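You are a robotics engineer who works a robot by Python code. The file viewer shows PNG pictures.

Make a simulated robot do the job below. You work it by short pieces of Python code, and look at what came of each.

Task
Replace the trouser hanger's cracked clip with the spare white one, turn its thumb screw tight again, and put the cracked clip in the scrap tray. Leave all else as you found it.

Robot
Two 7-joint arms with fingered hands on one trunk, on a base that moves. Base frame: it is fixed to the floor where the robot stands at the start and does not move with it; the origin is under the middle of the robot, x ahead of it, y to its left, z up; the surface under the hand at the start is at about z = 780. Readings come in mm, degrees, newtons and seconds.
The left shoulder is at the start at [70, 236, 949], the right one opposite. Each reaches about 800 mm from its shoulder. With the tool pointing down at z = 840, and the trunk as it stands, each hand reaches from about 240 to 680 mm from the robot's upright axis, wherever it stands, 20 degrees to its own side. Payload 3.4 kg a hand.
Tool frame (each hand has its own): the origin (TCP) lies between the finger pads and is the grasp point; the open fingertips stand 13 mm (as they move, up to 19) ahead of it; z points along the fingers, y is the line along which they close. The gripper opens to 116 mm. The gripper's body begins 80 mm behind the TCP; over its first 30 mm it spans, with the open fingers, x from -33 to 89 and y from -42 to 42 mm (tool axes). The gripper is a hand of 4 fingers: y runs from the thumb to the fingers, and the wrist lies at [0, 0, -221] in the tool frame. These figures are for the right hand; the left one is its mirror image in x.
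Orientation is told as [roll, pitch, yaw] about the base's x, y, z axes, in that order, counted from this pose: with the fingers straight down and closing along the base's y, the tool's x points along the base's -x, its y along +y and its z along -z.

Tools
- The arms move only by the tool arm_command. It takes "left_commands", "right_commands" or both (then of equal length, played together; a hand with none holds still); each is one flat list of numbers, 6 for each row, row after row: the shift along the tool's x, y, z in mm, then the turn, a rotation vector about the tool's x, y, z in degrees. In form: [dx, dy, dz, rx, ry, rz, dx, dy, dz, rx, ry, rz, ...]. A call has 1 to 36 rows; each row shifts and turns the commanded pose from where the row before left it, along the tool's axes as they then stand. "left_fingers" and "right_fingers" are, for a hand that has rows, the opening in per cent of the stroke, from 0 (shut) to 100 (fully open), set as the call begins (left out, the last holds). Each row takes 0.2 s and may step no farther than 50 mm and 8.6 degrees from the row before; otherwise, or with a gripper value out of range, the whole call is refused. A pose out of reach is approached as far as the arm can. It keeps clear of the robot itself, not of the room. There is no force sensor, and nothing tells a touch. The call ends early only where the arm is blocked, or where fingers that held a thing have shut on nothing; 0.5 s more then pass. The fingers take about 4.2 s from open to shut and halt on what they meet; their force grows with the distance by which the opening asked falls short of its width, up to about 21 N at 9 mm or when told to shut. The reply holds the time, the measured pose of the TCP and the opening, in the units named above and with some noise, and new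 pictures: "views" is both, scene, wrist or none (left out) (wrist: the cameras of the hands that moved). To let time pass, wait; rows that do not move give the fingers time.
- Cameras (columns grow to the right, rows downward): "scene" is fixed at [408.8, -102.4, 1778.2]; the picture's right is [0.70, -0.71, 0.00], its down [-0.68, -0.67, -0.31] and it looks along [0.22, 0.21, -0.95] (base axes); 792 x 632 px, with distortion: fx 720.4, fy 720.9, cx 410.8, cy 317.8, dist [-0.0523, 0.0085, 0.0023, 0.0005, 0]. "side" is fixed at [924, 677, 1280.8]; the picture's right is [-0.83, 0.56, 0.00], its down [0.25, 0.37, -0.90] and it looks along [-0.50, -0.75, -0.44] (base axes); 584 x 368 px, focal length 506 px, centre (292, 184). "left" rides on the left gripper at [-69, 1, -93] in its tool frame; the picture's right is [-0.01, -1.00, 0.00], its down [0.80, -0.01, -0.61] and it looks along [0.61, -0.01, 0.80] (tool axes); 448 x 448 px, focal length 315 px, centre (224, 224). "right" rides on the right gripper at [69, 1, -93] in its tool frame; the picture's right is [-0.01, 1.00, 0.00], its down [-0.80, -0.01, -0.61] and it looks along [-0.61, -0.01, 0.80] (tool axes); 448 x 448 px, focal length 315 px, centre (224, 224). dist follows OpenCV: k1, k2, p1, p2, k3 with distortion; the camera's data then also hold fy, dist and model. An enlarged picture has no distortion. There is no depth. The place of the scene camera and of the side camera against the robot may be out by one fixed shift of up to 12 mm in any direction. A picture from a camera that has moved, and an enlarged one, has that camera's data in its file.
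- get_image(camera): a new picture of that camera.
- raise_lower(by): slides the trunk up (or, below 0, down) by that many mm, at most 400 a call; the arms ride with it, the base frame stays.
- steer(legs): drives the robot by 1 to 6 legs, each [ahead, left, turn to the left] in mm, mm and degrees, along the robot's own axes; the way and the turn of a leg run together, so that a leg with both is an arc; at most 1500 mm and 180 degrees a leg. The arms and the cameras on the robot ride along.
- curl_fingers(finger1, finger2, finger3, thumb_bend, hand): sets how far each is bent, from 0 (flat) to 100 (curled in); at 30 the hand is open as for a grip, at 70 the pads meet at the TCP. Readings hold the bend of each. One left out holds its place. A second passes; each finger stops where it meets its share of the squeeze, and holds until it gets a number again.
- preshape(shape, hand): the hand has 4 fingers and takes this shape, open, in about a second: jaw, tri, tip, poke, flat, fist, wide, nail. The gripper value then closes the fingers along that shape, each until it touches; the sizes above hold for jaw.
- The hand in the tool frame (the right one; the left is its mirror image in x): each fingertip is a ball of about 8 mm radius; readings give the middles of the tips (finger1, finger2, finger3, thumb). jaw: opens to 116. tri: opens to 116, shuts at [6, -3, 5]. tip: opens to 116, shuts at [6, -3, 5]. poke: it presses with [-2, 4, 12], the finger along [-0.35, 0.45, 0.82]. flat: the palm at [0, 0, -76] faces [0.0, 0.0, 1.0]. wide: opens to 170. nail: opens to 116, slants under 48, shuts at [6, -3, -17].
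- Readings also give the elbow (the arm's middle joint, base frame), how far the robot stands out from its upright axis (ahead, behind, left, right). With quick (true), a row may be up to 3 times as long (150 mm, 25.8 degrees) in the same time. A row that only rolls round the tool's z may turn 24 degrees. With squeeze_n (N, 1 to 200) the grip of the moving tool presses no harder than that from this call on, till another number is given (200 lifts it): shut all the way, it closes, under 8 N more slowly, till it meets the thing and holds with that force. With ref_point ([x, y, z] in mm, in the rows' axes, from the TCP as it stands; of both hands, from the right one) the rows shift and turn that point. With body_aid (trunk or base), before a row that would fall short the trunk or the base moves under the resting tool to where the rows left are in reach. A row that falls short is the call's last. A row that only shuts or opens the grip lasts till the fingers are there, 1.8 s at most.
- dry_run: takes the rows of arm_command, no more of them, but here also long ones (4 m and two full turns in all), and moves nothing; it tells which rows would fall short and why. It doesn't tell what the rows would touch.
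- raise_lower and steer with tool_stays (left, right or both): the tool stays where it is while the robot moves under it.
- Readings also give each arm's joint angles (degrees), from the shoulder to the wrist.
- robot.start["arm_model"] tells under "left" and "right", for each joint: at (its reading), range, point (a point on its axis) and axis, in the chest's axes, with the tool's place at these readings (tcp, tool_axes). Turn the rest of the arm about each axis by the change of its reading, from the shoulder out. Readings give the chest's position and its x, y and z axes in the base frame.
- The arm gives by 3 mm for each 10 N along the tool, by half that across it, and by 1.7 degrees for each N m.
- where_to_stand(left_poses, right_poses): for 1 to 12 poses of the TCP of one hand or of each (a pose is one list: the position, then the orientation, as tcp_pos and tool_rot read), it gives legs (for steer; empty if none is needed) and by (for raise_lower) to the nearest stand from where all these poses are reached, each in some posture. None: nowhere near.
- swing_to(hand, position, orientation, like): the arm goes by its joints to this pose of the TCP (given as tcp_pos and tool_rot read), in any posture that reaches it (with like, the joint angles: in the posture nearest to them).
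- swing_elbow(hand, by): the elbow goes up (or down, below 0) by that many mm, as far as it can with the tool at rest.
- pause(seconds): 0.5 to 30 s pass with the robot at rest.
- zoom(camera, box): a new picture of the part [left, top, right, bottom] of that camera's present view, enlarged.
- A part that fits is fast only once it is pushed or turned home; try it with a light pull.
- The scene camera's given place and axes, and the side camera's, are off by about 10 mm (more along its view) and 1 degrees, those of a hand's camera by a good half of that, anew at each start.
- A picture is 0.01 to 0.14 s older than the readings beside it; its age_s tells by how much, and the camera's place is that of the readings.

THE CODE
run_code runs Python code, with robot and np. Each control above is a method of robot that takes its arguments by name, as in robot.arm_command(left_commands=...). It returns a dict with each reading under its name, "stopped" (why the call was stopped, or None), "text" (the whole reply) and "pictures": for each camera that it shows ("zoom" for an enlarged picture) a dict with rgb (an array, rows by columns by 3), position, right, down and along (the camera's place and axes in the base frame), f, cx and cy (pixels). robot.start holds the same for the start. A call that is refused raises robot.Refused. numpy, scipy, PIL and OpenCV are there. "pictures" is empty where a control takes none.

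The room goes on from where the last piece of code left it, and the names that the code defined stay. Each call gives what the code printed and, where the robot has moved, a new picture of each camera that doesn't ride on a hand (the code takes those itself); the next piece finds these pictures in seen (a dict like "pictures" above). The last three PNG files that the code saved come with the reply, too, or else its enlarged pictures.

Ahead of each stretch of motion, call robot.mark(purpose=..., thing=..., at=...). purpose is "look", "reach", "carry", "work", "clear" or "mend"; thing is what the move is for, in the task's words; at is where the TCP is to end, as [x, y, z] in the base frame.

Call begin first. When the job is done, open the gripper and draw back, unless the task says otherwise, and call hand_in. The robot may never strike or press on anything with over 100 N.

Request:
begin()

```text
The code runs in /workdir/runs/start0.
time: 0.0
left_tcp_pos: [445.3, 353.1, 1057.9]
left_tool_rot: [0.0, 0.1, 0.1]
left_opening: 116.0
left_shape: jaw
left_bend: [30.0, 30.0, 30.0, 30.0]
left_fingertips: [[-19.6, 66.1, 5.4], [18.5, 66.8, 5.4], [20.2, -66.1, 5.1], [-19.4, -66.5, 4.7]]
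left_joint angles: [154.3, 42.8, -130.4, 67.2, -53.5, 115.2, -73.8]
left_elbow: [180.6, 410.1, 1136.1]
right_tcp_pos: [438.2, -123.9, 1061.4]
right_tool_rot: [0.0, -0.1, -0.1]
right_opening: 115.7
right_shape: jaw
right_bend: [30.0, 30.0, 30.0, 30.0]
right_fingertips: [[18.8, 65.2, 5.6], [-19.0, 65.4, 4.8], [-18.8, -66.1, 5.4], [19.1, -65.8, 5.6]]
right_joint angles: [137.2, 23.5, -97.5, 69.2, -52.1, 115.2, 141.5]
right_elbow: [251.7, -321.0, 1139.0]
trunk travel left (down, up): [-456.0, 484.0]
robot x, y, heading: [3.3, 1.2, -0.3]
stands out: [542.0, 263.0, 481.0, 388.0]
chest position: [3.0, 0.5, 949.2]
chest axes: [[1.0, 0.0, -0.0025], [0.0, 1.0, -0.0007], [0.0025, 0.0007, 1.0]]
at 0 s; pictures: scene, side
```

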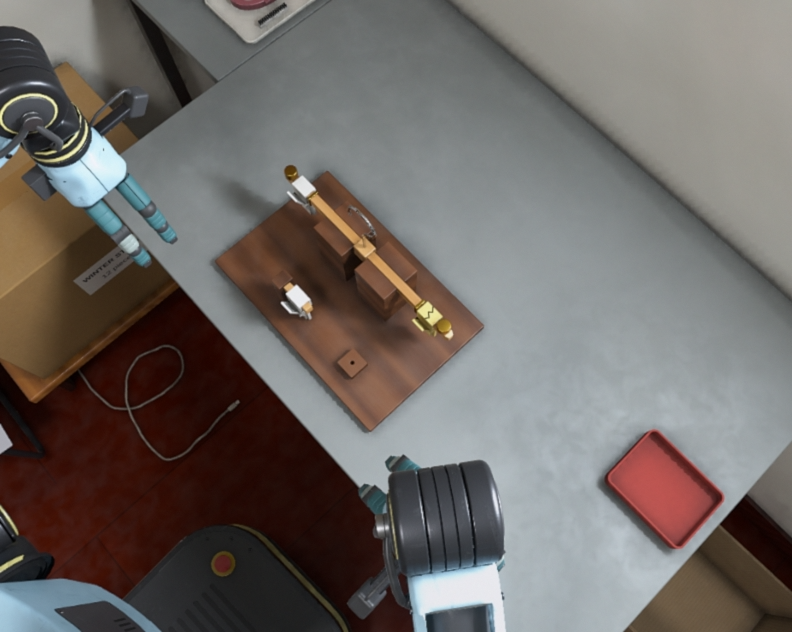

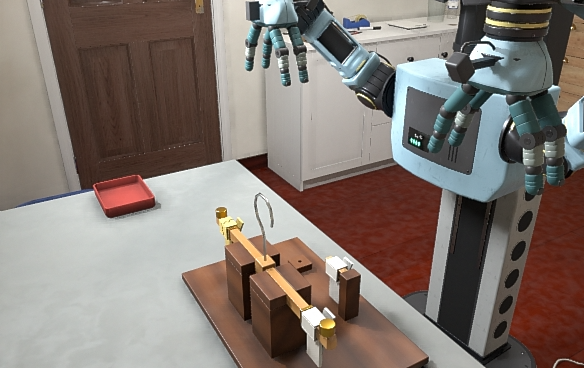

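```python
from PIL import Image
import json
def save(p,name):
    Image.fromarray(p['rgb']).save(name)
Z={}
for n,(c,b) in {'a':('scene',[400,285,470,355]),'b':('scene',[262,262,332,332]),'c':('side',[200,195,264,259])}.items():
    r=robot.zoom(camera=c,box=b); Z[n]=r['pictures']['zoom']; save(Z[n],n+'.png')
    print({k:v for k,v in Z[n].items() if k!='rgb'},Z[n]['rgb'].shape)
print(robot.start.keys())
print({c:{k:v for k,v in p.items() if k!='rgb'} for c,p in robot.start['pictures'].items()})
print(robot.start['arm_model'])
```

```text
{'position': array([ 408.8, -102.4, 1778.2]), 'right': array([ 0.6996, -0.7145,  0.    ]), 'down': array([-0.6801, -0.6659, -0.3066]), 'along': array([ 0.219 ,  0.2145, -0.9519]), 'f': 6503.3, 'cx': 177.2, 'cy': 296.3, 'age_s': 0.088} (632, 792, 3)
{'position': array([ 408.8, -102.4, 1778.2]), 'right': array([ 0.6996, -0.7145,  0.    ]), 'down': array([-0.6801, -0.6659, -0.3066]), 'along': array([ 0.219 ,  0.2145, -0.9519]), 'f': 6495.4, 'cx': 1424.4, 'cy': 504.6, 'age_s': 0.088} (632, 792, 3)
{'position': array([ 924. ,  677. , 1280.8]), 'right': array([-0.8315,  0.5555,  0.    ]), 'down': array([ 0.2463,  0.3687, -0.8963]), 'along': array([-0.4979, -0.7453, -0.4434]), 'f': 2906.8, 'cx': 637.0, 'cy': -63.2, 'age_s': 0.097} (368, 584, 3)
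dict_keys(['stopped', 'text', 'time', 'left_tcp_pos', 'left_tool_rot', 'left_opening', 'left_shape', 'left_bend', 'left_fingertips', 'left_joint angles', 'left_elbow', 'right_tcp_pos', 'right_tool_rot', 'right_opening', 'right_shape', 'right_bend', 'right_fingertips', 'right_joint angles', 'right_elbow', 'trunk travel left (down, up)', 'robot x, y, heading', 'stands out', 'chest position', 'chest axes', 'pictures', 'arm_model'])
{'scene': {'position': array([ 408.8, -102.4, 1778.2]), 'right': array([ 0.6996, -0.7145,  0.    ]), 'down': array([-0.6801, -0.6659, -0.3066]), 'along': array([ 0.219 ,  0.2145, -0.9519]), 'f': 720.4, 'cx': 410.8, 'cy': 317.8, 'fy': 720.9, 'dist': array([-0.0523,  0.0085,  0.0023,  0.0005,  0.    ]), 'model': 'radial', 'age_s': 0.088}, 'right': {'position': array([ 368.7, -122.6, 1156.4]), 'right': array([ 0.0091,  1.    , -0.0015]), 'down': array([ 0.7955, -0.0063,  0.6059]), 'along': array([ 0.6059, -0.0067, -0.7955]), 'f': 314.9, 'cx': 224.0, 'cy': 224.0, 'age_s': 0.046}, 'left': {'position': array([ 514.2,  354.6, 1151.5]), 'right': array([ 8.e-03, -1.e+00,  1.e-04]), 'down': array([-0.7952, -0.0064,  0.6064]), 'along': array([-0.6064, -0.005 , -0.7952]), 'f': 314.9, 'cx': 224.0, 'cy': 224.0, 'age_s': 0.041}, 'side': {'position': array([ 924. ,  677. , 1280.8]), 'right': array([-0.8315,  0.5555,  0.    ]), 'down': array([ 0.2463,  0.3687, -0.8963]), 'along': array([-0.4979, -0.7453, -0.4434]), 'f': 505.5, 'cx': 292.0, 'cy': 184.0, 'age_s': 0.097}}
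{'left': {'at': [154.33, 42.8, -130.36, 67.23, -53.53, 115.23, -73.79], 'range': [[-66.0, 170.0], [-23.0, 147.0], [-147.0, 147.0], [2.0, 144.0], [-164.0, 164.0], [-115.0, 115.0], [-172.0, 172.0]], 'point': [[67.6, 168.5, 0.4], [67.6, 235.4, 0.4], [93.6, 291.1, 54.8], [177.2, 405.1, 187.0], [260.8, 404.7, 244.2], [439.8, 352.5, 332.8], [440.0, 352.6, 277.8]], 'axis': [[0.0, -1.0, -0.0007], [-0.9024, -0.0003, 0.431], [-0.3162, -0.679, -0.6626], [0.498, 0.4756, -0.7251], [-0.8669, 0.2528, -0.4296], [0.2791, 0.9603, 0.0019], [-0.0041, -0.0007, 1.0]], 'slides': [False, False, False, False, False, False, False], 'tcp': [440.7, 352.7, 111.4], 'tool_axes': [[-1.0, -0.0001, -0.0041], [-0.0001, 1.0, 0.0007], [0.0041, 0.0007, -1.0]]}, 'right': {'at': [137.15, 23.53, -97.53, 69.24, -52.05, 115.16, 141.52], 'range': [[-66.0, 170.0], [-23.0, 147.0], [-147.0, 147.0], [2.0, 144.0], [-164.0, 164.0], [-115.0, 115.0], [-172.0, 172.0]], 'point': [[67.6, -169.9, 0.1], [67.6, -236.8, 0.1], [118.6, -269.6, 55.4], [248.1, -320.0, 190.1], [315.6, -271.2, 247.7], [431.5, -125.0, 336.0], [431.7, -125.0, 281.0]], 'axis': [[0.0, -1.0, -0.0007], [0.7349, 0.0005, -0.6782], [0.6218, -0.3997, 0.6735], [-0.693, 0.1197, 0.7109], [0.5615, 0.7082, 0.4281], [-0.7828, 0.6223, -0.0028], [0.0042, 0.0007, -1.0]], 'slides': [False, False, False, False, False, False, False], 'tcp': [432.4, -124.9, 114.6], 'tool_axes': [[-1.0, 0.0, -0.0042], [0.0, 1.0, 0.0007], [0.0042, 0.0007, -1.0]]}}
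at 0 s; pictures: a.png, b.png, c.png
```

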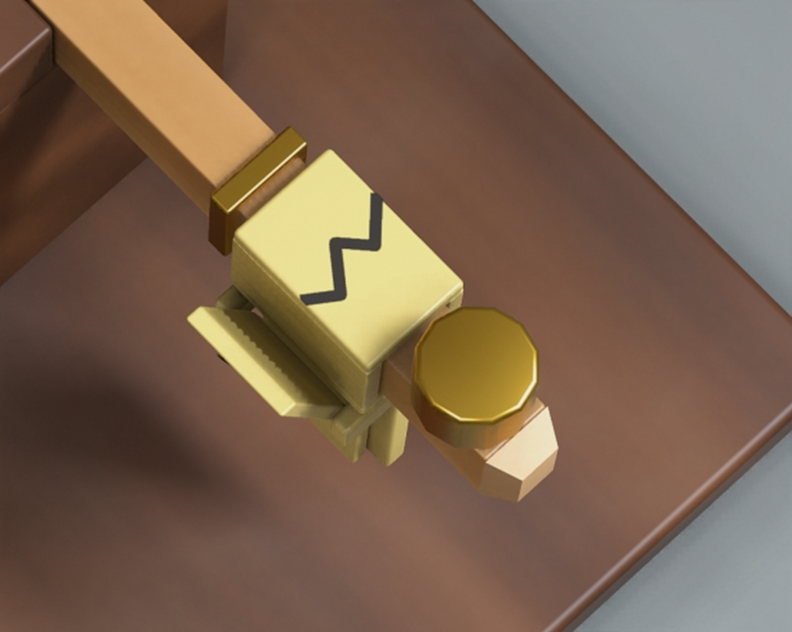

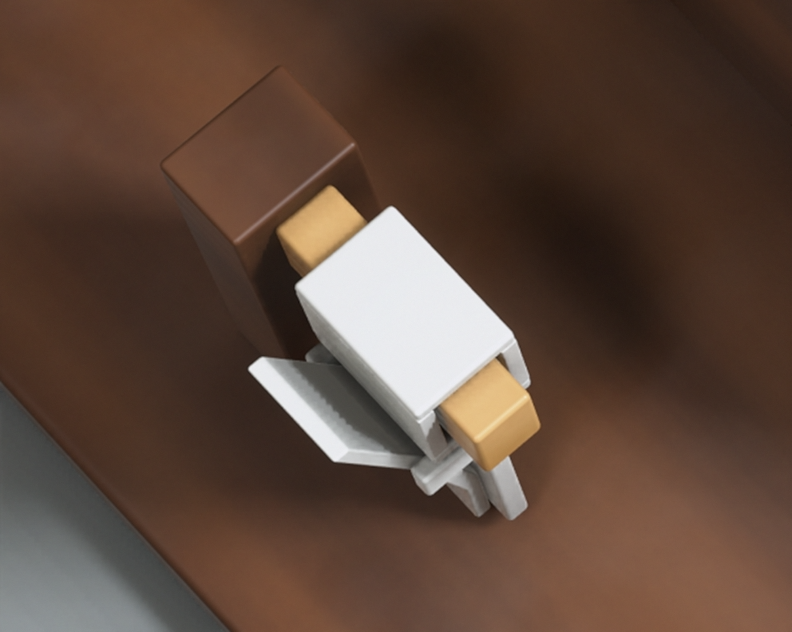

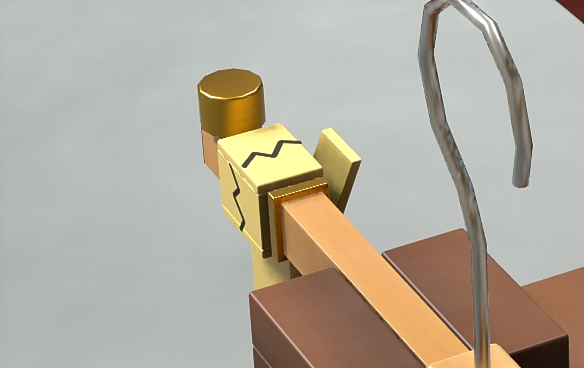

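```python
for n,(c,b) in {'d':('scene',[270,155,345,230]),'e':('side',[285,290,355,368]),'f':('side',[280,240,370,320])}.items():
    r=robot.zoom(camera=c,box=b); Z[n]=r['pictures']['zoom']; save(Z[n],n+'.png')
```

```text
at 0 s; pictures: d.png, e.png, f.png
```

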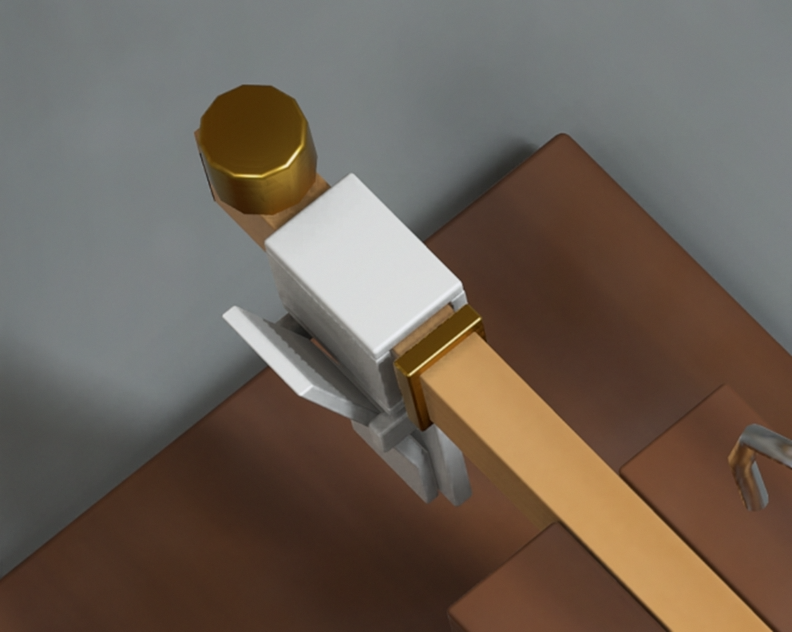

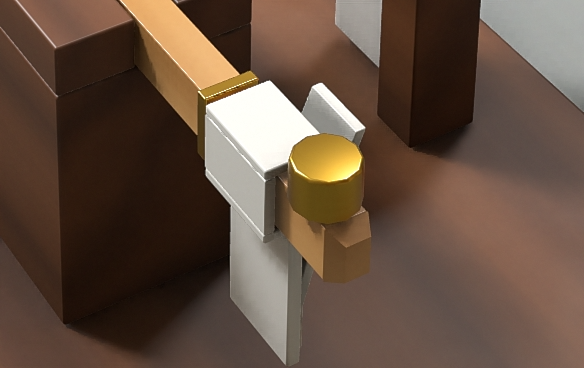

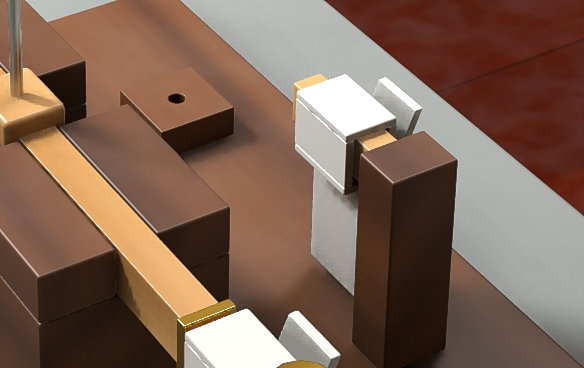

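```python
for n,(c,b) in {'g':('scene',[210,155,490,435]),'h':('side',[170,185,430,368]),'i':('scene',[320,330,385,395])}.items():
    r=robot.zoom(camera=c,box=b); Z[n]=r['pictures']['zoom']; save(Z[n],n+'.png')
```

```text
at 0 s; pictures: g.png, h.png, i.png
```

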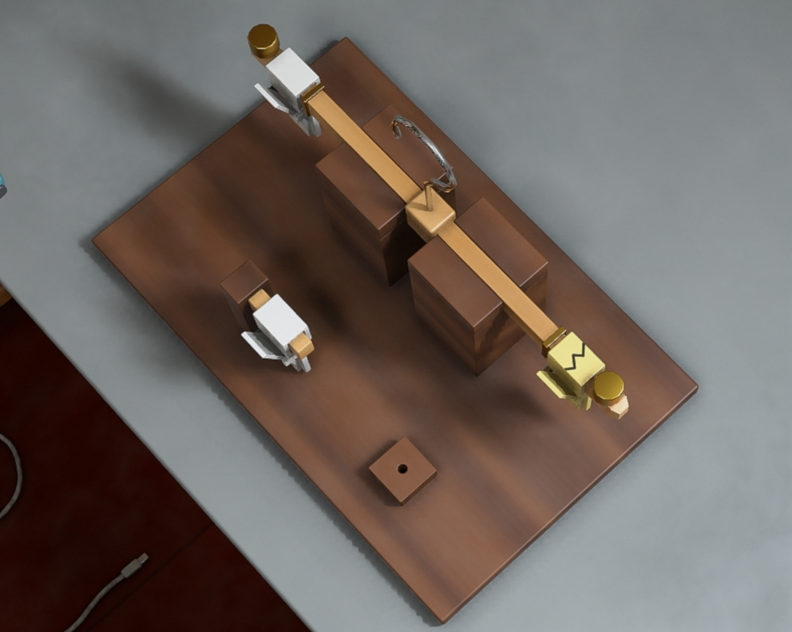

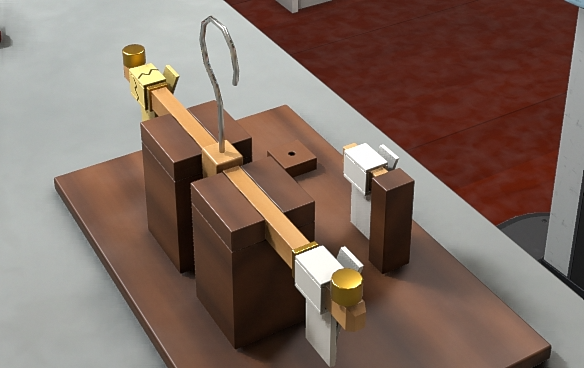

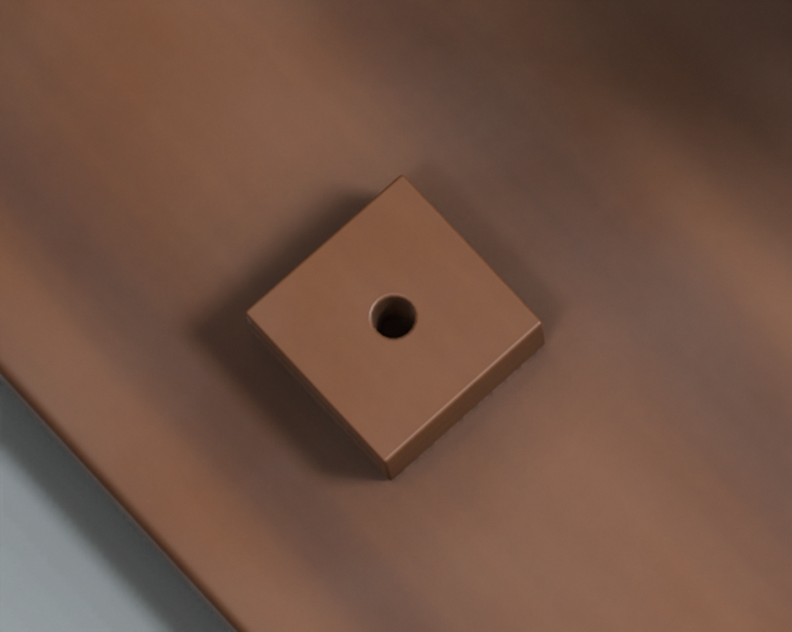

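```python
import cv2
def ray(p,u,v):
    if 'dist' in p:
        K=np.array([[p['f'],0,p['cx']],[0,p.get('fy',p['f']),p['cy']],[0,0,1]])
        x,y=cv2.undistortPoints(np.array([[[u,v]]],float),K,np.array(p['dist']))[0,0]
    else:
        x=(u-p['cx'])/p['f']; y=(v-p['cy'])/p['f']
    d=x*np.array(p['right'])+y*np.array(p['down'])+np.array(p['along'])
    return np.array(p['position'],float),d/np.linalg.norm(d)
def tri(*rays):
    A=np.zeros((3,3));b=np.zeros(3)
    for o,d in rays:
        M=np.eye(3)-np.outer(d,d);A+=M;b+=M@o
    X=np.linalg.solve(A,b)
    e=[np.linalg.norm(np.cross(X-o,d)) for o,d in rays]
    return X,e
def onz(p,u,v,z):
    o,d=ray(p,u,v); return o+d*(z-o[2])/d[2]
def proj(p,X):
    d=np.array(X,float)-p['position']
    x=d@p['right']/(d@p['along']);y=d@p['down']/(d@p['along'])
    if 'dist' in p:
        k1,k2,p1,p2,k3=p['dist'];r2=x*x+y*y;s=1+k1*r2+k2*r2*r2
        x,y=x*s+2*p1*x*y+p2*(r2+2*x*x),y*s+p1*(r2+2*y*y)+2*p2*x*y
    return np.array([p['cx']+p['f']*x,p['cy']+p.get('fy',p['f'])*y])
np.set_printoptions(precision=1,suppress=True,linewidth=150)
pts={'screwR':(('a',476,364),('c',230,83)),
'screwL':(('d',254,131),('e',326,157)),
'hole':(('i',393,316),('f',177,98)),
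'crk_far_in':(('a',331,150),('c',258,187)),
'crk_near_in':(('a',234,235),('c',325,171)),
'crk_far_out':(('a',463,285),('c',218,138)),
'crk_near_out':(('a',368,367),('c',281,122)),
'sp_far_in':(('b',392,207),('f',346,133)),
'sp_near_in':(('b',296,287),('f',397,115)),
'sp_far_out':(('b',515,335),('f',296,92)),
'sp_near_out':(('b',420,418),('f',345,74)),
'boardA':(('g',698,386),('h',55,179)),
'boardB':(('g',442,621),('h',285,105)),
'boardC':(('g',93,241),('h',550,347)),
}
P={}
for k,(a,b) in pts.items():
    X,e=tri(ray(Z[a[0]],*a[1:]),ray(Z[b[0]],*b[1:]));P[k]=X;print(k,X,np.round(e,1))
im=np.hstack([robot.start['pictures'][c]['rgb'] for c in ('left','right')]);Image.fromarray(im).save('hands.png')
for n,(c,b) in {'j':('scene',[80,170,190,280]),'k':('side',[410,60,584,210])}.items():
    r=robot.zoom(camera=c,box=b); Z[n]=r['pictures']['zoom']; save(Z[n],n+'.png')
```

```text
screwR [635.6  56.3 902.5] [3.4 3.4]
screwL [652.4 354.  907.3] [8.7 8.7]
hole [533.3 125.7 807.8] [5.7 5.7]
crk_far_in [647.1  94.9 893.6] [3.8 3.8]
crk_near_in [628.3  95.9 892.7] [3.9 3.9]
crk_far_out [645.1  67.3 894. ] [3.4 3.4]
crk_near_out [627.   68.4 893.6] [3.6 3.6]
sp_far_in [549.5 240.6 868.8] [7.5 7.5]
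sp_near_in [530.8 241.6 868.6] [7.4 7.4]
sp_far_out [548.4 213.7 867.4] [7. 7.]
sp_near_out [529.6 214.2 867.2] [7. 7.]
boardA [702.   35.1 795.8] [2.7 2.7]
boardB [485.   43.6 793.2] [5.1 5.1]
boardC [502.8 379.1 796. ] [10.2 10.2]
at 0 s; pictures: hands.png, j.png, k.png
```

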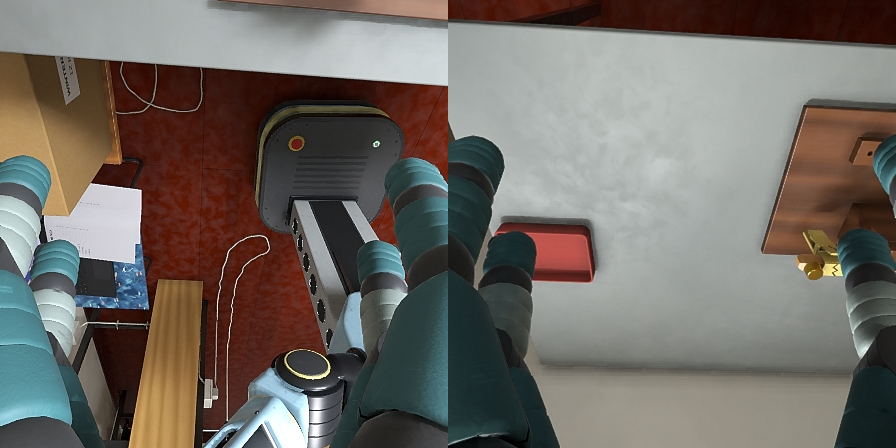

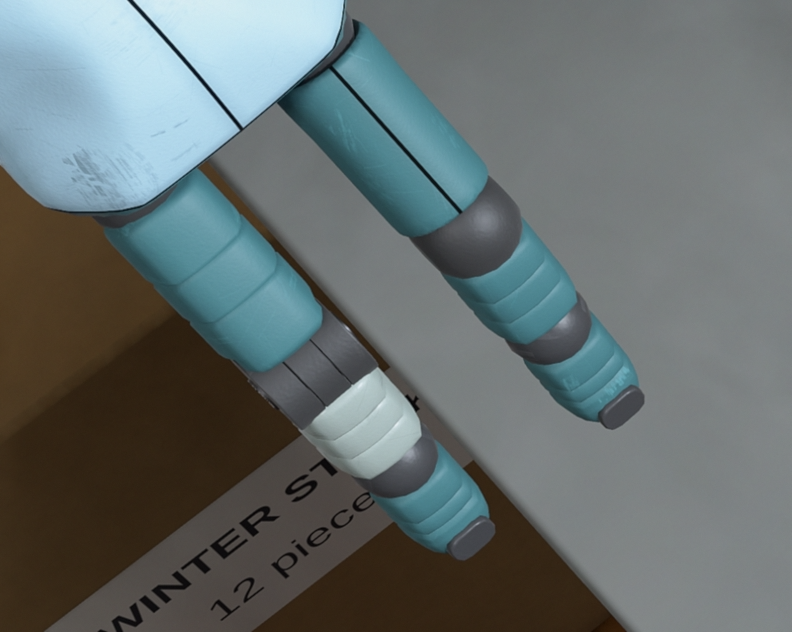

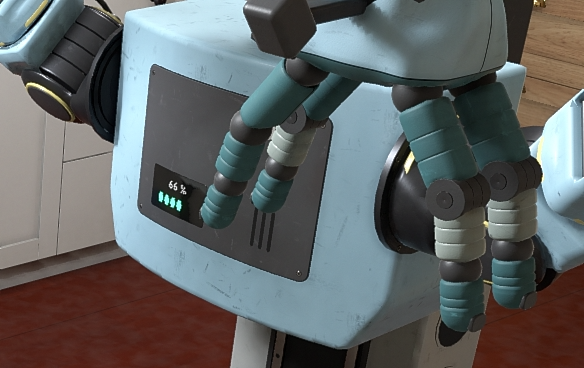

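```python
for n,(c,b) in {'l':('scene',[350,445,425,520]),'m':('side',[235,25,320,90]),'n':('right',[300,170,420,290])}.items():
    r=robot.zoom(camera=c,box=b); Z[n]=r['pictures']['zoom']; save(Z[n],n+'.png')
print(r['text'])
print({k:v for k,v in Z['n'].items() if k!='rgb'})
```

```text
3.73 times; it has an f, cx and cy of its own
{'position': array([ 368.7, -122.6, 1156.4]), 'right': array([ 0.,  1., -0.]), 'down': array([ 0.8, -0. ,  0.6]), 'along': array([ 0.6, -0. , -0.8]), 'f': 1175.6, 'cx': -283.7, 'cy': 201.6, 'age_s': 0.046}
at 0 s; pictures: l.png, m.png, n.png
```

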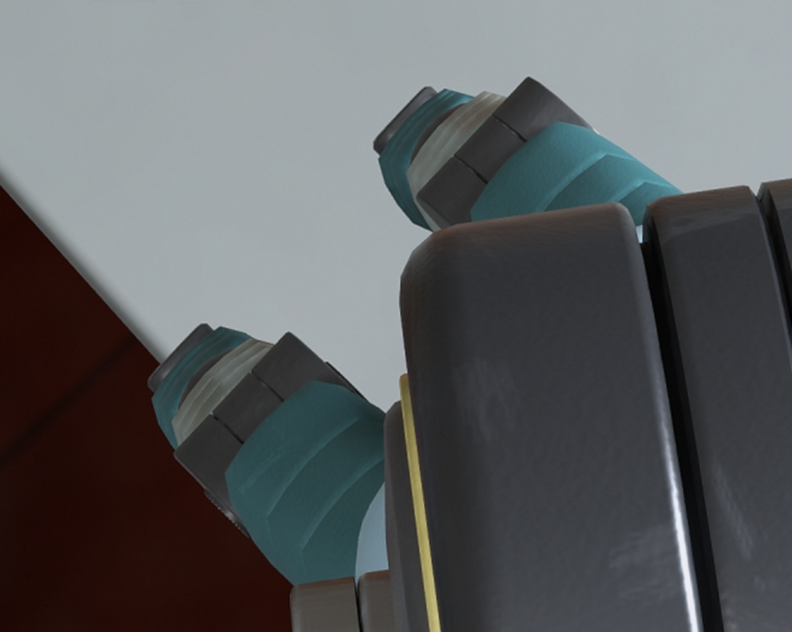

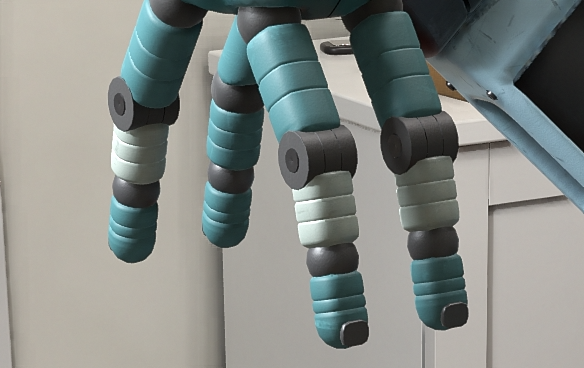

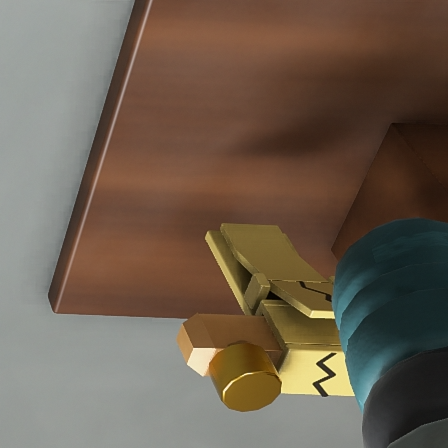

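```python
from scipy.spatial.transform import Rotation as Rot, Slerp
from scipy.optimize import least_squares
R0=np.diag([-1.,1,-1])
def Rof(rpy): return Rot.from_euler('xyz',rpy,degrees=True).as_matrix()@R0
def rpyof(R): return Rot.from_matrix(R@R0).as_euler('xyz',degrees=True)
S=robot.start
def tips(r,h):
    R=Rof(r[h+'_tool_rot']);return np.array(r[h+'_tcp_pos'])+np.array(r[h+'_fingertips'])@R.T
camof={k:'scene' for k in 'abdgijl'};camof.update({k:'side' for k in 'cefhkm'});camof['n']='right'
Z['R0']=S['pictures']['right'];camof['R0']='right'
Z['S0']=S['pictures']['scene'];camof['S0']='scene'
Z['D0']=S['pictures']['side'];camof['D0']='side'
Z['L0']=S['pictures']['left'];camof['L0']='left'
def corr(p,c):
    q=dict(p);M=np.column_stack([p['right'],p['down'],p['along']])
    q['position']=np.array(p['position'])+M@c[:3]
    M2=M@Rot.from_rotvec(np.radians(c[3:6])).as_matrix()
    q['right'],q['down'],q['along']=M2.T
    return q
tr=tips(S,'right');tl=tips(S,'left')
known=[('m',tr[0],439,306,1),('m',tr[1],341,323,1),('m',tr[2],131,240,1),('m',tr[3],225,225,1),
('k',tl[0],460,311,1),('k',tl[1],513,289,1),('k',tl[2],267,196,1),('k',tl[3],217,211,1),
('j',tl[2],453,517,1.2),('j',tl[3],601,387,1.2),('l',tr[0],221,395,2),('l',tr[1],448,157,2)]
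obs={k:list(v) for k,v in pts.items()}
obs['screwR'].append(('n',251,392));obs['boardA'].append(('n',57,312));obs['crk_near_out'].append(('n',287,346))
obs['hole'].append(('R0',870-448,153.5));obs['boardB'].append(('R0',806-448,105))
obs['estop']=[('S0',224,564),('L0',296.5,143.5)]
cams=['scene','side','right','left']
def bundle(obs,known,extra=None,verbose=True):
    keys=list(obs)
    X0=[tri(*[ray(Z[o[0]],o[1],o[2]) for o in obs[k]])[0] for k in keys]
    def res(x,show=False):
        C={c:x[6*i:6*i+6] for i,c in enumerate(cams)};X=x[24:].reshape(-1,3);out=[]
        Q={n:corr(Z[n],C[camof[n]]) for n in camof}
        for c in cams:
            s=1 if c in('scene','side') else .55
            out+=list(C[c]/(s*np.array([8,8,12,.7,.7,.7])))
        for n,Xk,u,v,sg in known:
            q=Q[n];e=(proj(q,Xk)-[u,v])/q['f']*((Xk-q['position'])@q['along']);out+=list(e/sg)
            if show:print('known',n,e)
        for k,Xk in zip(keys,X):
            es=[]
            for o in obs[k]:
                q=Q[o[0]];e=(proj(q,Xk)-o[1:3])/q['f']*((Xk-q['position'])@q['along']);out+=list(e/(o[3] if len(o)>3 else .7));es.append(np.linalg.norm(e))
            if show:print(k,Xk,np.array(es))
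        if extra: out+=list(extra(dict(zip(keys,X)),C))
        return np.array(out)
    s=least_squares(res,np.r_[np.zeros(24),np.ravel(X0)])
    res(s.x,verbose)
    return {c:s.x[6*i:6*i+6] for i,c in enumerate(cams)},dict(zip(keys,s.x[24:].reshape(-1,3)))
C,P=bundle(obs,known);print(C)
```

```text
known m [0.1 0.1]
known m [-0.8 -0.6]
known m [-0.2 -0. ]
known m [0.5 0.5]
known k [-1.   0.1]
known k [-0.6  0.3]
known k [ 1.5 -0. ]
known k [-0.5  0.1]
known j [-1.8  0.7]
known j [ 0.5 -1. ]
known l [0.9 0.6]
known l [0.8 0.1]
screwR [635.8  28.3 898.4] [0.1 0.1 0.2]
screwL [653.7 328.3 897.9] [0.3 0.4]
hole [534.2  99.2 802. ] [0.5 0.4 0.8]
crk_far_in [647.4  66.7 888.4] [0.1 0.1]
crk_near_in [628.5  68.1 887.8] [0.3 0.3]
crk_far_out [645.4  39.  889.3] [0.1 0.1]
crk_near_out [627.   40.3 888.7] [0.5 0.2 0.4]
sp_far_in [550.2 215.3 862.4] [0.3 0.3]
sp_near_in [531.5 216.6 862.5] [0. 0.]
sp_far_out [549.  188.1 861.3] [0.2 0.2]
sp_near_out [530.2 188.9 861.5] [0.1 0.1]
boardA [703.5   5.4 788.4] [0.9 0.6 0.7]
boardB [484.3  17.3 788. ] [0.6 0.9 1. ]
boardC [504.7 355.9 787. ] [0.2 0.2]
estop [123.9 119.8 210.2] [0.1 0. ]
{'scene': array([ 8.6,  9.2,  3.3, -0.6,  0.9,  0.6]), 'side': array([-5.8, -5.1,  2.1,  0.2, -0.3,  0. ]), 'right': array([-3.8,  0.4, 13.2,  0.3, -0.4, -0.1]), 'left': array([ 1. , -1.7, -1.5,  0.2,  0.2, -0. ])}
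at 0 s; pictures: none, as the robot has not moved
```

```python
def sphere_outline(p,X,r,n=48):
    d=X-p['position'];L=np.linalg.norm(d);d=d/L
    a=np.cross(d,[.3,.5,.8]);a/=np.linalg.norm(a);b=np.cross(d,a)
    c=X-d*r*r/L;rr=r*np.sqrt(1-r*r/L/L)
    return np.array([proj(p,c+rr*(a*np.cos(t)+b*np.sin(t))) for t in np.linspace(0,2*np.pi,n)])
def draw(p,polys,s=2,cols=None):
    im=cv2.resize(p['rgb'],None,fx=s,fy=s,interpolation=cv2.INTER_CUBIC).copy()
    for i,pl in enumerate(polys):
        cv2.polylines(im,[np.round((np.array(pl)*s-.5)*16).astype(np.int32)],False,cols[i] if cols else (255,0,0),1,cv2.LINE_AA,4)
    return im
for h,n,t in(('right','R0',tr),('left','L0',tl)):
    p=Z[n];q=corr(p,C[h])
    im=draw(p,[sphere_outline(p,x,8) for x in t]+[sphere_outline(q,x,8) for x in t],2,[(255,0,0)]*4+[(255,255,0)]*4)
    Image.fromarray(im).save(h+'.png')
```

```text
at 0 s; pictures: right.png, left.png
```

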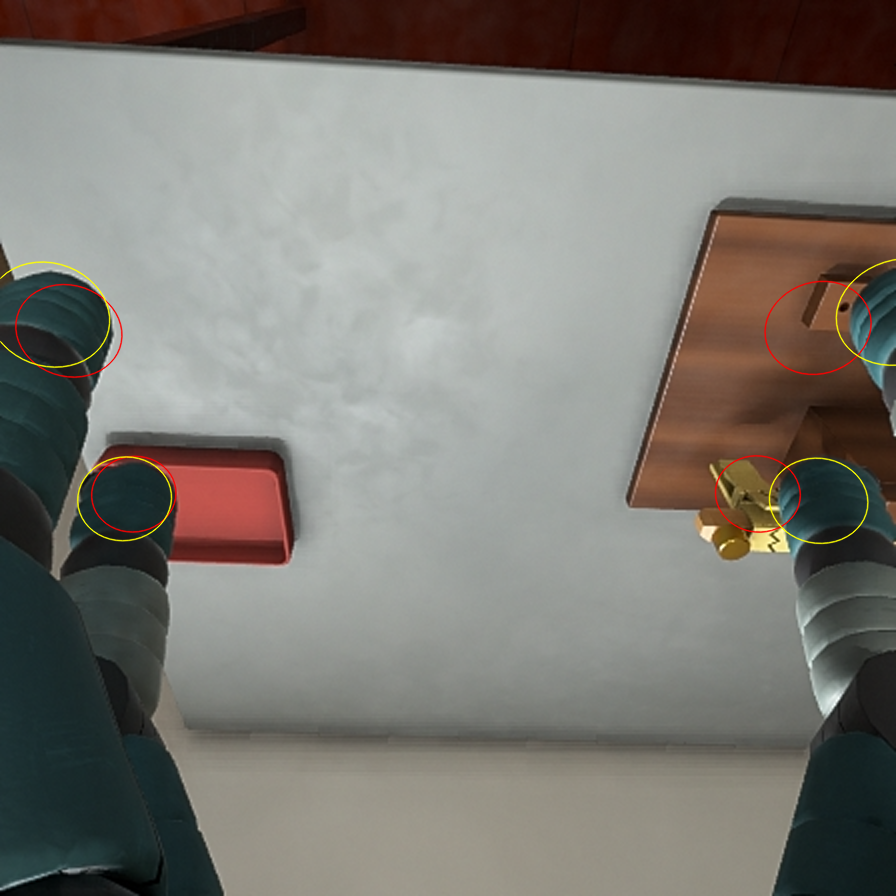

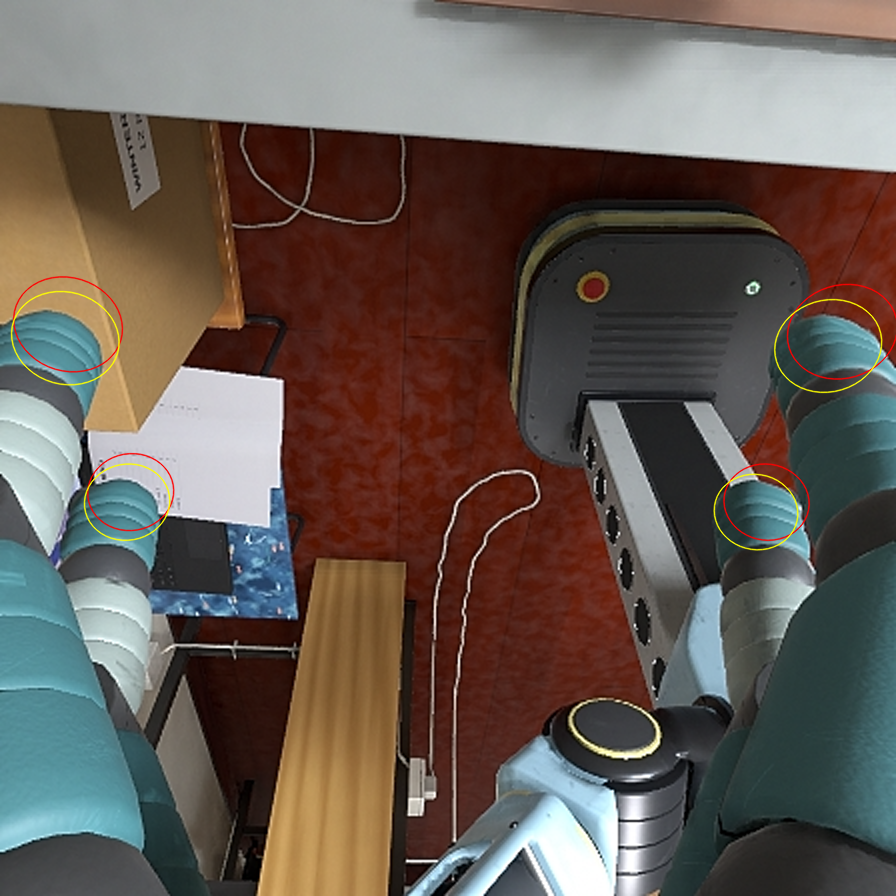

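```python
nomR=np.array([[19,66,5.2],[-19,66,5.2],[-19,-66,5.2],[19,-66,5.2]]);nomL=nomR*[-1,1,1]
tr=np.array(S['right_tcp_pos'])+nomR@Rof(S['right_tool_rot']).T
tl=np.array(S['left_tcp_pos'])+nomL@Rof(S['left_tool_rot']).T
sil=[('R0',tr[3],[(55,272),(112,322),(95,287)]),('R0',tr[2],[(127,462),(176,503),(163,473)]),('R0',tr[1],[(825,460),(781,495),(792,471)]),('R0',tr[0],[(850,318),(865,285)]),
('L0',tl[0],[(42,311),(101,360),(82,325)]),('L0',tl[1],[(112,479),(158,515),(145,490)]),('L0',tl[3],[(826,316),(776,360),(790,329)]),('L0',tl[2],[(760,482),(718,520),(730,492)])]
def silres(X,C):
    out=[]
    for n,c,ps in sil:
        q=corr(Z[n],C[camof[n]])
        for u,v in ps:
            o,d=ray(q,u/2,v/2);out.append((np.linalg.norm(np.cross(c-o,d))-8)/.5)
    return out
def extra(X,C):
    return silres(X,C)+[(X['boardA'][2]-X['boardB'][2])/.7,(X['boardC'][2]-X['boardB'][2])/.7,(X['screwL'][2]-X['screwR'][2])/.7]
C,P=bundle(obs,known,extra);print(C);print(np.array(silres(P,C))*.5)
def Q(n): return corr(Z[n],C[camof[n]])
d=P['screwL']-P['screwR'];print(np.linalg.norm(d),np.degrees(np.arctan2(d[1],d[0])))
for uv in[(653,430),(725,496),(677,550),(606,480)]: print(onz(Q('S0'),*uv,800))
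for uv in[(92,184),(139,175),(155,196),(104,208)]: print(onz(Q('D0'),*uv,800))
```

```text
known m [-0.3  0.5]
known m [-1.1 -0.1]
known m [-0.8  0.4]
known m [-0.2  0.9]
known k [-1.   0.5]
known k [-0.7  0.7]
known k [1.5 0.5]
known k [-0.4  0.7]
known j [-1.6  2.7]
known j [0.7 1.1]
known l [1.9 1. ]
known l [1.7 0.3]
screwR [637.3  29.7 901.1] [1.  0.9 1.6]
screwL [656.2 329.8 901. ] [0.3 0.3]
hole [536.  102.3 805.2] [1.2 0.5 1.1]
crk_far_in [648.6  67.9 890.2] [0.1 0.1]
crk_near_in [629.7  69.4 889.5] [0.3 0.3]
crk_far_out [646.4  40.2 891. ] [0.1 0.1]
crk_near_out [628.5  41.9 891.5] [0.5 0.6 0.9]
sp_far_in [552.4 217.1 864.6] [0.3 0.3]
sp_near_in [533.7 218.4 864.7] [0.1 0.1]
sp_far_out [550.9 189.9 863.5] [0.2 0.2]
sp_near_out [532.2 190.7 863.6] [0.1 0.1]
boardA [704.8   5.2 789.8] [1.1 1.4 1.9]
boardB [484.9  21.  790.2] [1.6 2.6 3.6]
boardC [508.  358.1 790.2] [0.4 0.4]
estop [135.1 124.5 237. ] [0.1 0.1]
{'scene': array([ 8. , 16.6,  2.9,  0. ,  1. ,  0.9]), 'side': array([-7.8, -7.1,  1.1,  0.1, -0.1,  0.2]), 'right': array([ 6.2,  5.2,  1.1,  0.9, -2. ,  0.9]), 'left': array([ 2.1, -4.9,  2.4,  0.1,  0.3,  0. ])}
[ 0.6  0.2  0.7 -2.8  1.5 -1.4  3.9 -2.3 -2.1 -1.9 -0.8 -0.5  0.  -0.3  0.6 -0.2  0.1 -0.5 -0.2  0.   0.4 -0.2  0.2]
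300.64163367176826 86.39170035723178
[ 749.3 -260.9  800. ]
[ 745.8 -385.9  800. ]
[ 646.6 -379.9  800. ]
[ 652.9 -255.5  800. ]
[ 743.9 -396.5  800. ]
[ 643.6 -384.2  800. ]
[ 649.8 -264.7  800. ]
[ 752.1 -271.8  800. ]
at 0 s; pictures: none, as the robot has not moved
```

```python
def bundle(obs,known,extra=None,C0=None,verbose=True):
    keys=list(obs)
    X0=[tri(*[ray(corr(Z[o[0]],C0[camof[o[0]]]),o[1],o[2]) for o in obs[k]])[0] for k in keys]
    def res(x,show=False):
        C={c:x[6*i:6*i+6] for i,c in enumerate(cams)};X=x[24:].reshape(-1,3);out=[]
        Q={n:corr(Z[n],C[camof[n]]) for n in set([o[0] for k in keys for o in obs[k]]+[k[0] for k in known])}
        for c in cams:
            s=1 if c in('scene','side') else .55
            out+=list(C[c]/(s*np.array([8,8,12,.7,.7,.7])))
        for n,Xk,u,v,sg in known:
            q=Q[n];e=(proj(q,Xk)-[u,v])/q['f']*((Xk-q['position'])@q['along']);out+=list(e/sg)
            if show:print('known',n,e)
        for k,Xk in zip(keys,X):
            es=[]
            for o in obs[k]:
                q=Q[o[0]];e=(proj(q,Xk)-o[1:3])/q['f']*((Xk-q['position'])@q['along']);out+=list(e/(o[3] if len(o)>3 else .7));es.append(np.linalg.norm(e))
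            if show:print(k,Xk,np.array(es))
        if extra: out+=list(extra(dict(zip(keys,X)),C))
        return np.array(out)
    s=least_squares(res,np.r_[np.ravel([C0[c] for c in cams]),np.ravel(X0)])
    res(s.x,verbose)
    return {c:s.x[6*i:6*i+6] for i,c in enumerate(cams)},dict(zip(keys,s.x[24:].reshape(-1,3)))
C['right']=np.array([-3.8,.4,13,.3,-.4,-.1])
C,P=bundle(obs,known,extra,C);print(C);print(np.array(silres(P,C))*.5)
d=P['screwL']-P['screwR'];print(np.linalg.norm(d),np.degrees(np.arctan2(d[1],d[0])))
for uv in[(653,430),(725,496),(677,550),(606,480)]: print(onz(Q('S0'),*uv,800))
for uv in[(92,184),(139,175),(155,196),(104,208)]: print(onz(Q('D0'),*uv,800))
```

```text
known m [0.2 0. ]
known m [-0.7 -0.6]
known m [-0.2 -0.2]
known m [0.5 0.5]
known k [-1.   0.1]
known k [-0.7  0.4]
known k [1.5 0. ]
known k [-0.4  0.1]
known j [-1.8  0.8]
known j [ 0.5 -0.9]
known l [ 0.9 -0. ]
known l [ 0.7 -0.5]
screwR [635.7  27.7 897.8] [0.1 0.1 0.2]
screwL [654.  328.3 897.7] [0.3 0.3]
hole [533.9  99.  801.5] [0.5 0.4 0.8]
crk_far_in [647.4  66.2 887.9] [0.1 0.1]
crk_near_in [628.4  67.7 887.3] [0.3 0.3]
crk_far_out [645.3  38.6 888.7] [0.1 0.1]
crk_near_out [626.9  39.8 888.1] [0.5 0.3 0.5]
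sp_far_in [550.2 215.2 862.1] [0.3 0.3]
sp_near_in [531.5 216.5 862.2] [0. 0.]
sp_far_out [548.9 188.  861. ] [0.2 0.2]
sp_near_out [530.1 188.9 861.2] [0.1 0.1]
boardA [703.4   4.8 787.5] [0.9 0.6 0.7]
boardB [483.9  17.  787.4] [0.7 1.  1. ]
boardC [504.8 356.1 787.2] [0.3 0.3]
estop [123.7 119.9 214.8] [0. 0.]
{'scene': array([ 9.4,  9.7,  2.2, -0.6,  0.9,  0.7]), 'side': array([-6.7, -5. ,  1.7,  0.2, -0.2, -0. ]), 'right': array([-5.1, -0.2, 13.5,  0.3, -0.3, -0. ]), 'left': array([ 2.3, -5.1,  2.5,  0. ,  0.2,  0. ])}
[-0.4 -0.1  0.1  0.2 -0.1  0.2 -0.  -0.5  0.   0.1  0.2 -0.5  0.1 -0.3  0.6 -0.2  0.1 -0.5 -0.2  0.   0.4 -0.2  0.2]
301.13259044364406 86.52476908187123
[ 748.4 -263.5  800. ]
[ 745.6 -388.9  800. ]
[ 646.4 -383.4  800. ]
[ 652.1 -258.4  800. ]
[ 744.8 -393.5  800. ]
[ 644.6 -382.   800. ]
[ 650.5 -262.6  800. ]
[ 752.7 -269.   800. ]
at 0 s; pictures: none, as the robot has not moved
```

```python
yawb=-3.4
Rb=Rot.from_euler('z',yawb,degrees=True).as_matrix()  # x: away from robot, y: along bar toward hook
O=P['screwR'].copy();O[2]=0
def tob(X): return (np.array(X)-O)@Rb
def fromb(X): return O+np.array(X)@Rb.T
def T(*o):
    X,e=tri(*[ray(Q(n),u,v) for n,u,v in o]);return tob(X),np.array(e)
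for k in P: print(k,tob(P[k]))
print('lever')
print(T(('a',188,318),('c',361,159)),T(('a',286,417),('c',332,128)),T(('a',201,307),('c',352,161)),T(('a',299,404),('c',323,129)))
print(T(('b',249,369),('f',422,108)),T(('b',335,463),('f',385,77)),T(('b',262,357),('f',413,111)),T(('b',348,451),('f',376,80)))
print('left lever',T(('d',223,317),('e',364,126)),T(('d',302,396),('e',322,83)))
print('left sleeve',T(('d',352,174),('e',264,172)),T(('d',462,285),('e',206,105)),T(('d',375,352),('e',268,80)))
print('collar',T(('a',291,127),('c',273,197)),T(('a',211,196),('c',327,183)))
print('post',T(('b',280,66),('f',394,183)),T(('b',162,163),('f',457,160)),T(('b',235,244),('f',421,131)),T(('b',356,144),('f',360,153)))
print('peg',T(('b',530,396),('f',294,83)),T(('b',476,443),('f',321,73)))
for n,(c,b) in {'o':('side',[205,200,255,240]),'p':('side',[315,248,375,325]),'q':('right',[335,220,410,295])}.items():
    r=robot.zoom(camera=c,box=b); Z[n]=r['pictures']['zoom']; camof[n]=c; Image.fromarray(draw(Z[n],[],2)).save(n+'.png')
```

```text
screwR [  0.    0.  897.8]
screwL [  0.4 301.1 897.7]
hole [-105.9   65.2  801.5]
crk_far_in [  9.4  39.2 887.9]
crk_near_in [ -9.6  39.5 887.3]
crk_far_out [  8.9  11.4 888.7]
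crk_near_out [ -9.5  11.5 888.1]
sp_far_in [-96.5 182.1 862.1]
sp_near_in [-115.3  182.3  862.2]
sp_far_out [-96.2 154.9 861. ]
sp_near_out [-115.   154.6  861.2]
boardA [ 68.9 -18.8 787.5]
boardB [-151.   -19.7  787.4]
boardC [-150.2  320.   787.2]
estop [-516.6   61.7  214.8]
lever
(array([-22.3,  35.3, 885. ]), array([0., 0.])) (array([-22.5,  15.3, 884.7]), array([0.5, 0.5])) (array([-19.8,  35.2, 885.1]), array([0., 0.])) (array([-19.9,  15.4, 885.1]), array([0.4, 0.4]))
(array([-128.1,  178.6,  858. ]), array([0.2, 0.2])) (array([-128.2,  158.7,  858. ]), array([0.3, 0.3])) (array([-125.2,  178.5,  857.9]), array([0.6, 0.6])) (array([-125.2,  158.7,  857.8]), array([0.7, 0.7]))
left lever (array([-22.2, 285. , 885.1]), array([0.4, 0.4])) (array([-22.2, 265.8, 884.7]), array([0.1, 0.1]))
left sleeve (array([  9.6, 289.1, 887.9]), array([0.5, 0.5])) (array([  9.4, 261.6, 888. ]), array([0.3, 0.3])) (array([ -8.9, 261.8, 888.4]), array([0.5, 0.5]))
collar (array([  7.7,  45.6, 887.6]), array([0.1, 0.1])) (array([ -7.8,  45.8, 887.4]), array([0.1, 0.1]))
post (array([-94.2, 210.4, 862.4]), array([0.3, 0.3])) (array([-117.2,  210.6,  862.4]), array([0.2, 0.2])) (array([-117.1,  193.2,  862.3]), array([0.6, 0.6])) (array([-94. , 193.2, 862.5]), array([0.3, 0.3]))
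peg (array([-100.6,  147.1,  858.3]), array([0.1, 0.1])) (array([-111.1,  146.9,  858.4]), array([0.1, 0.1]))
at 0 s; pictures: o.png, p.png, q.png
```

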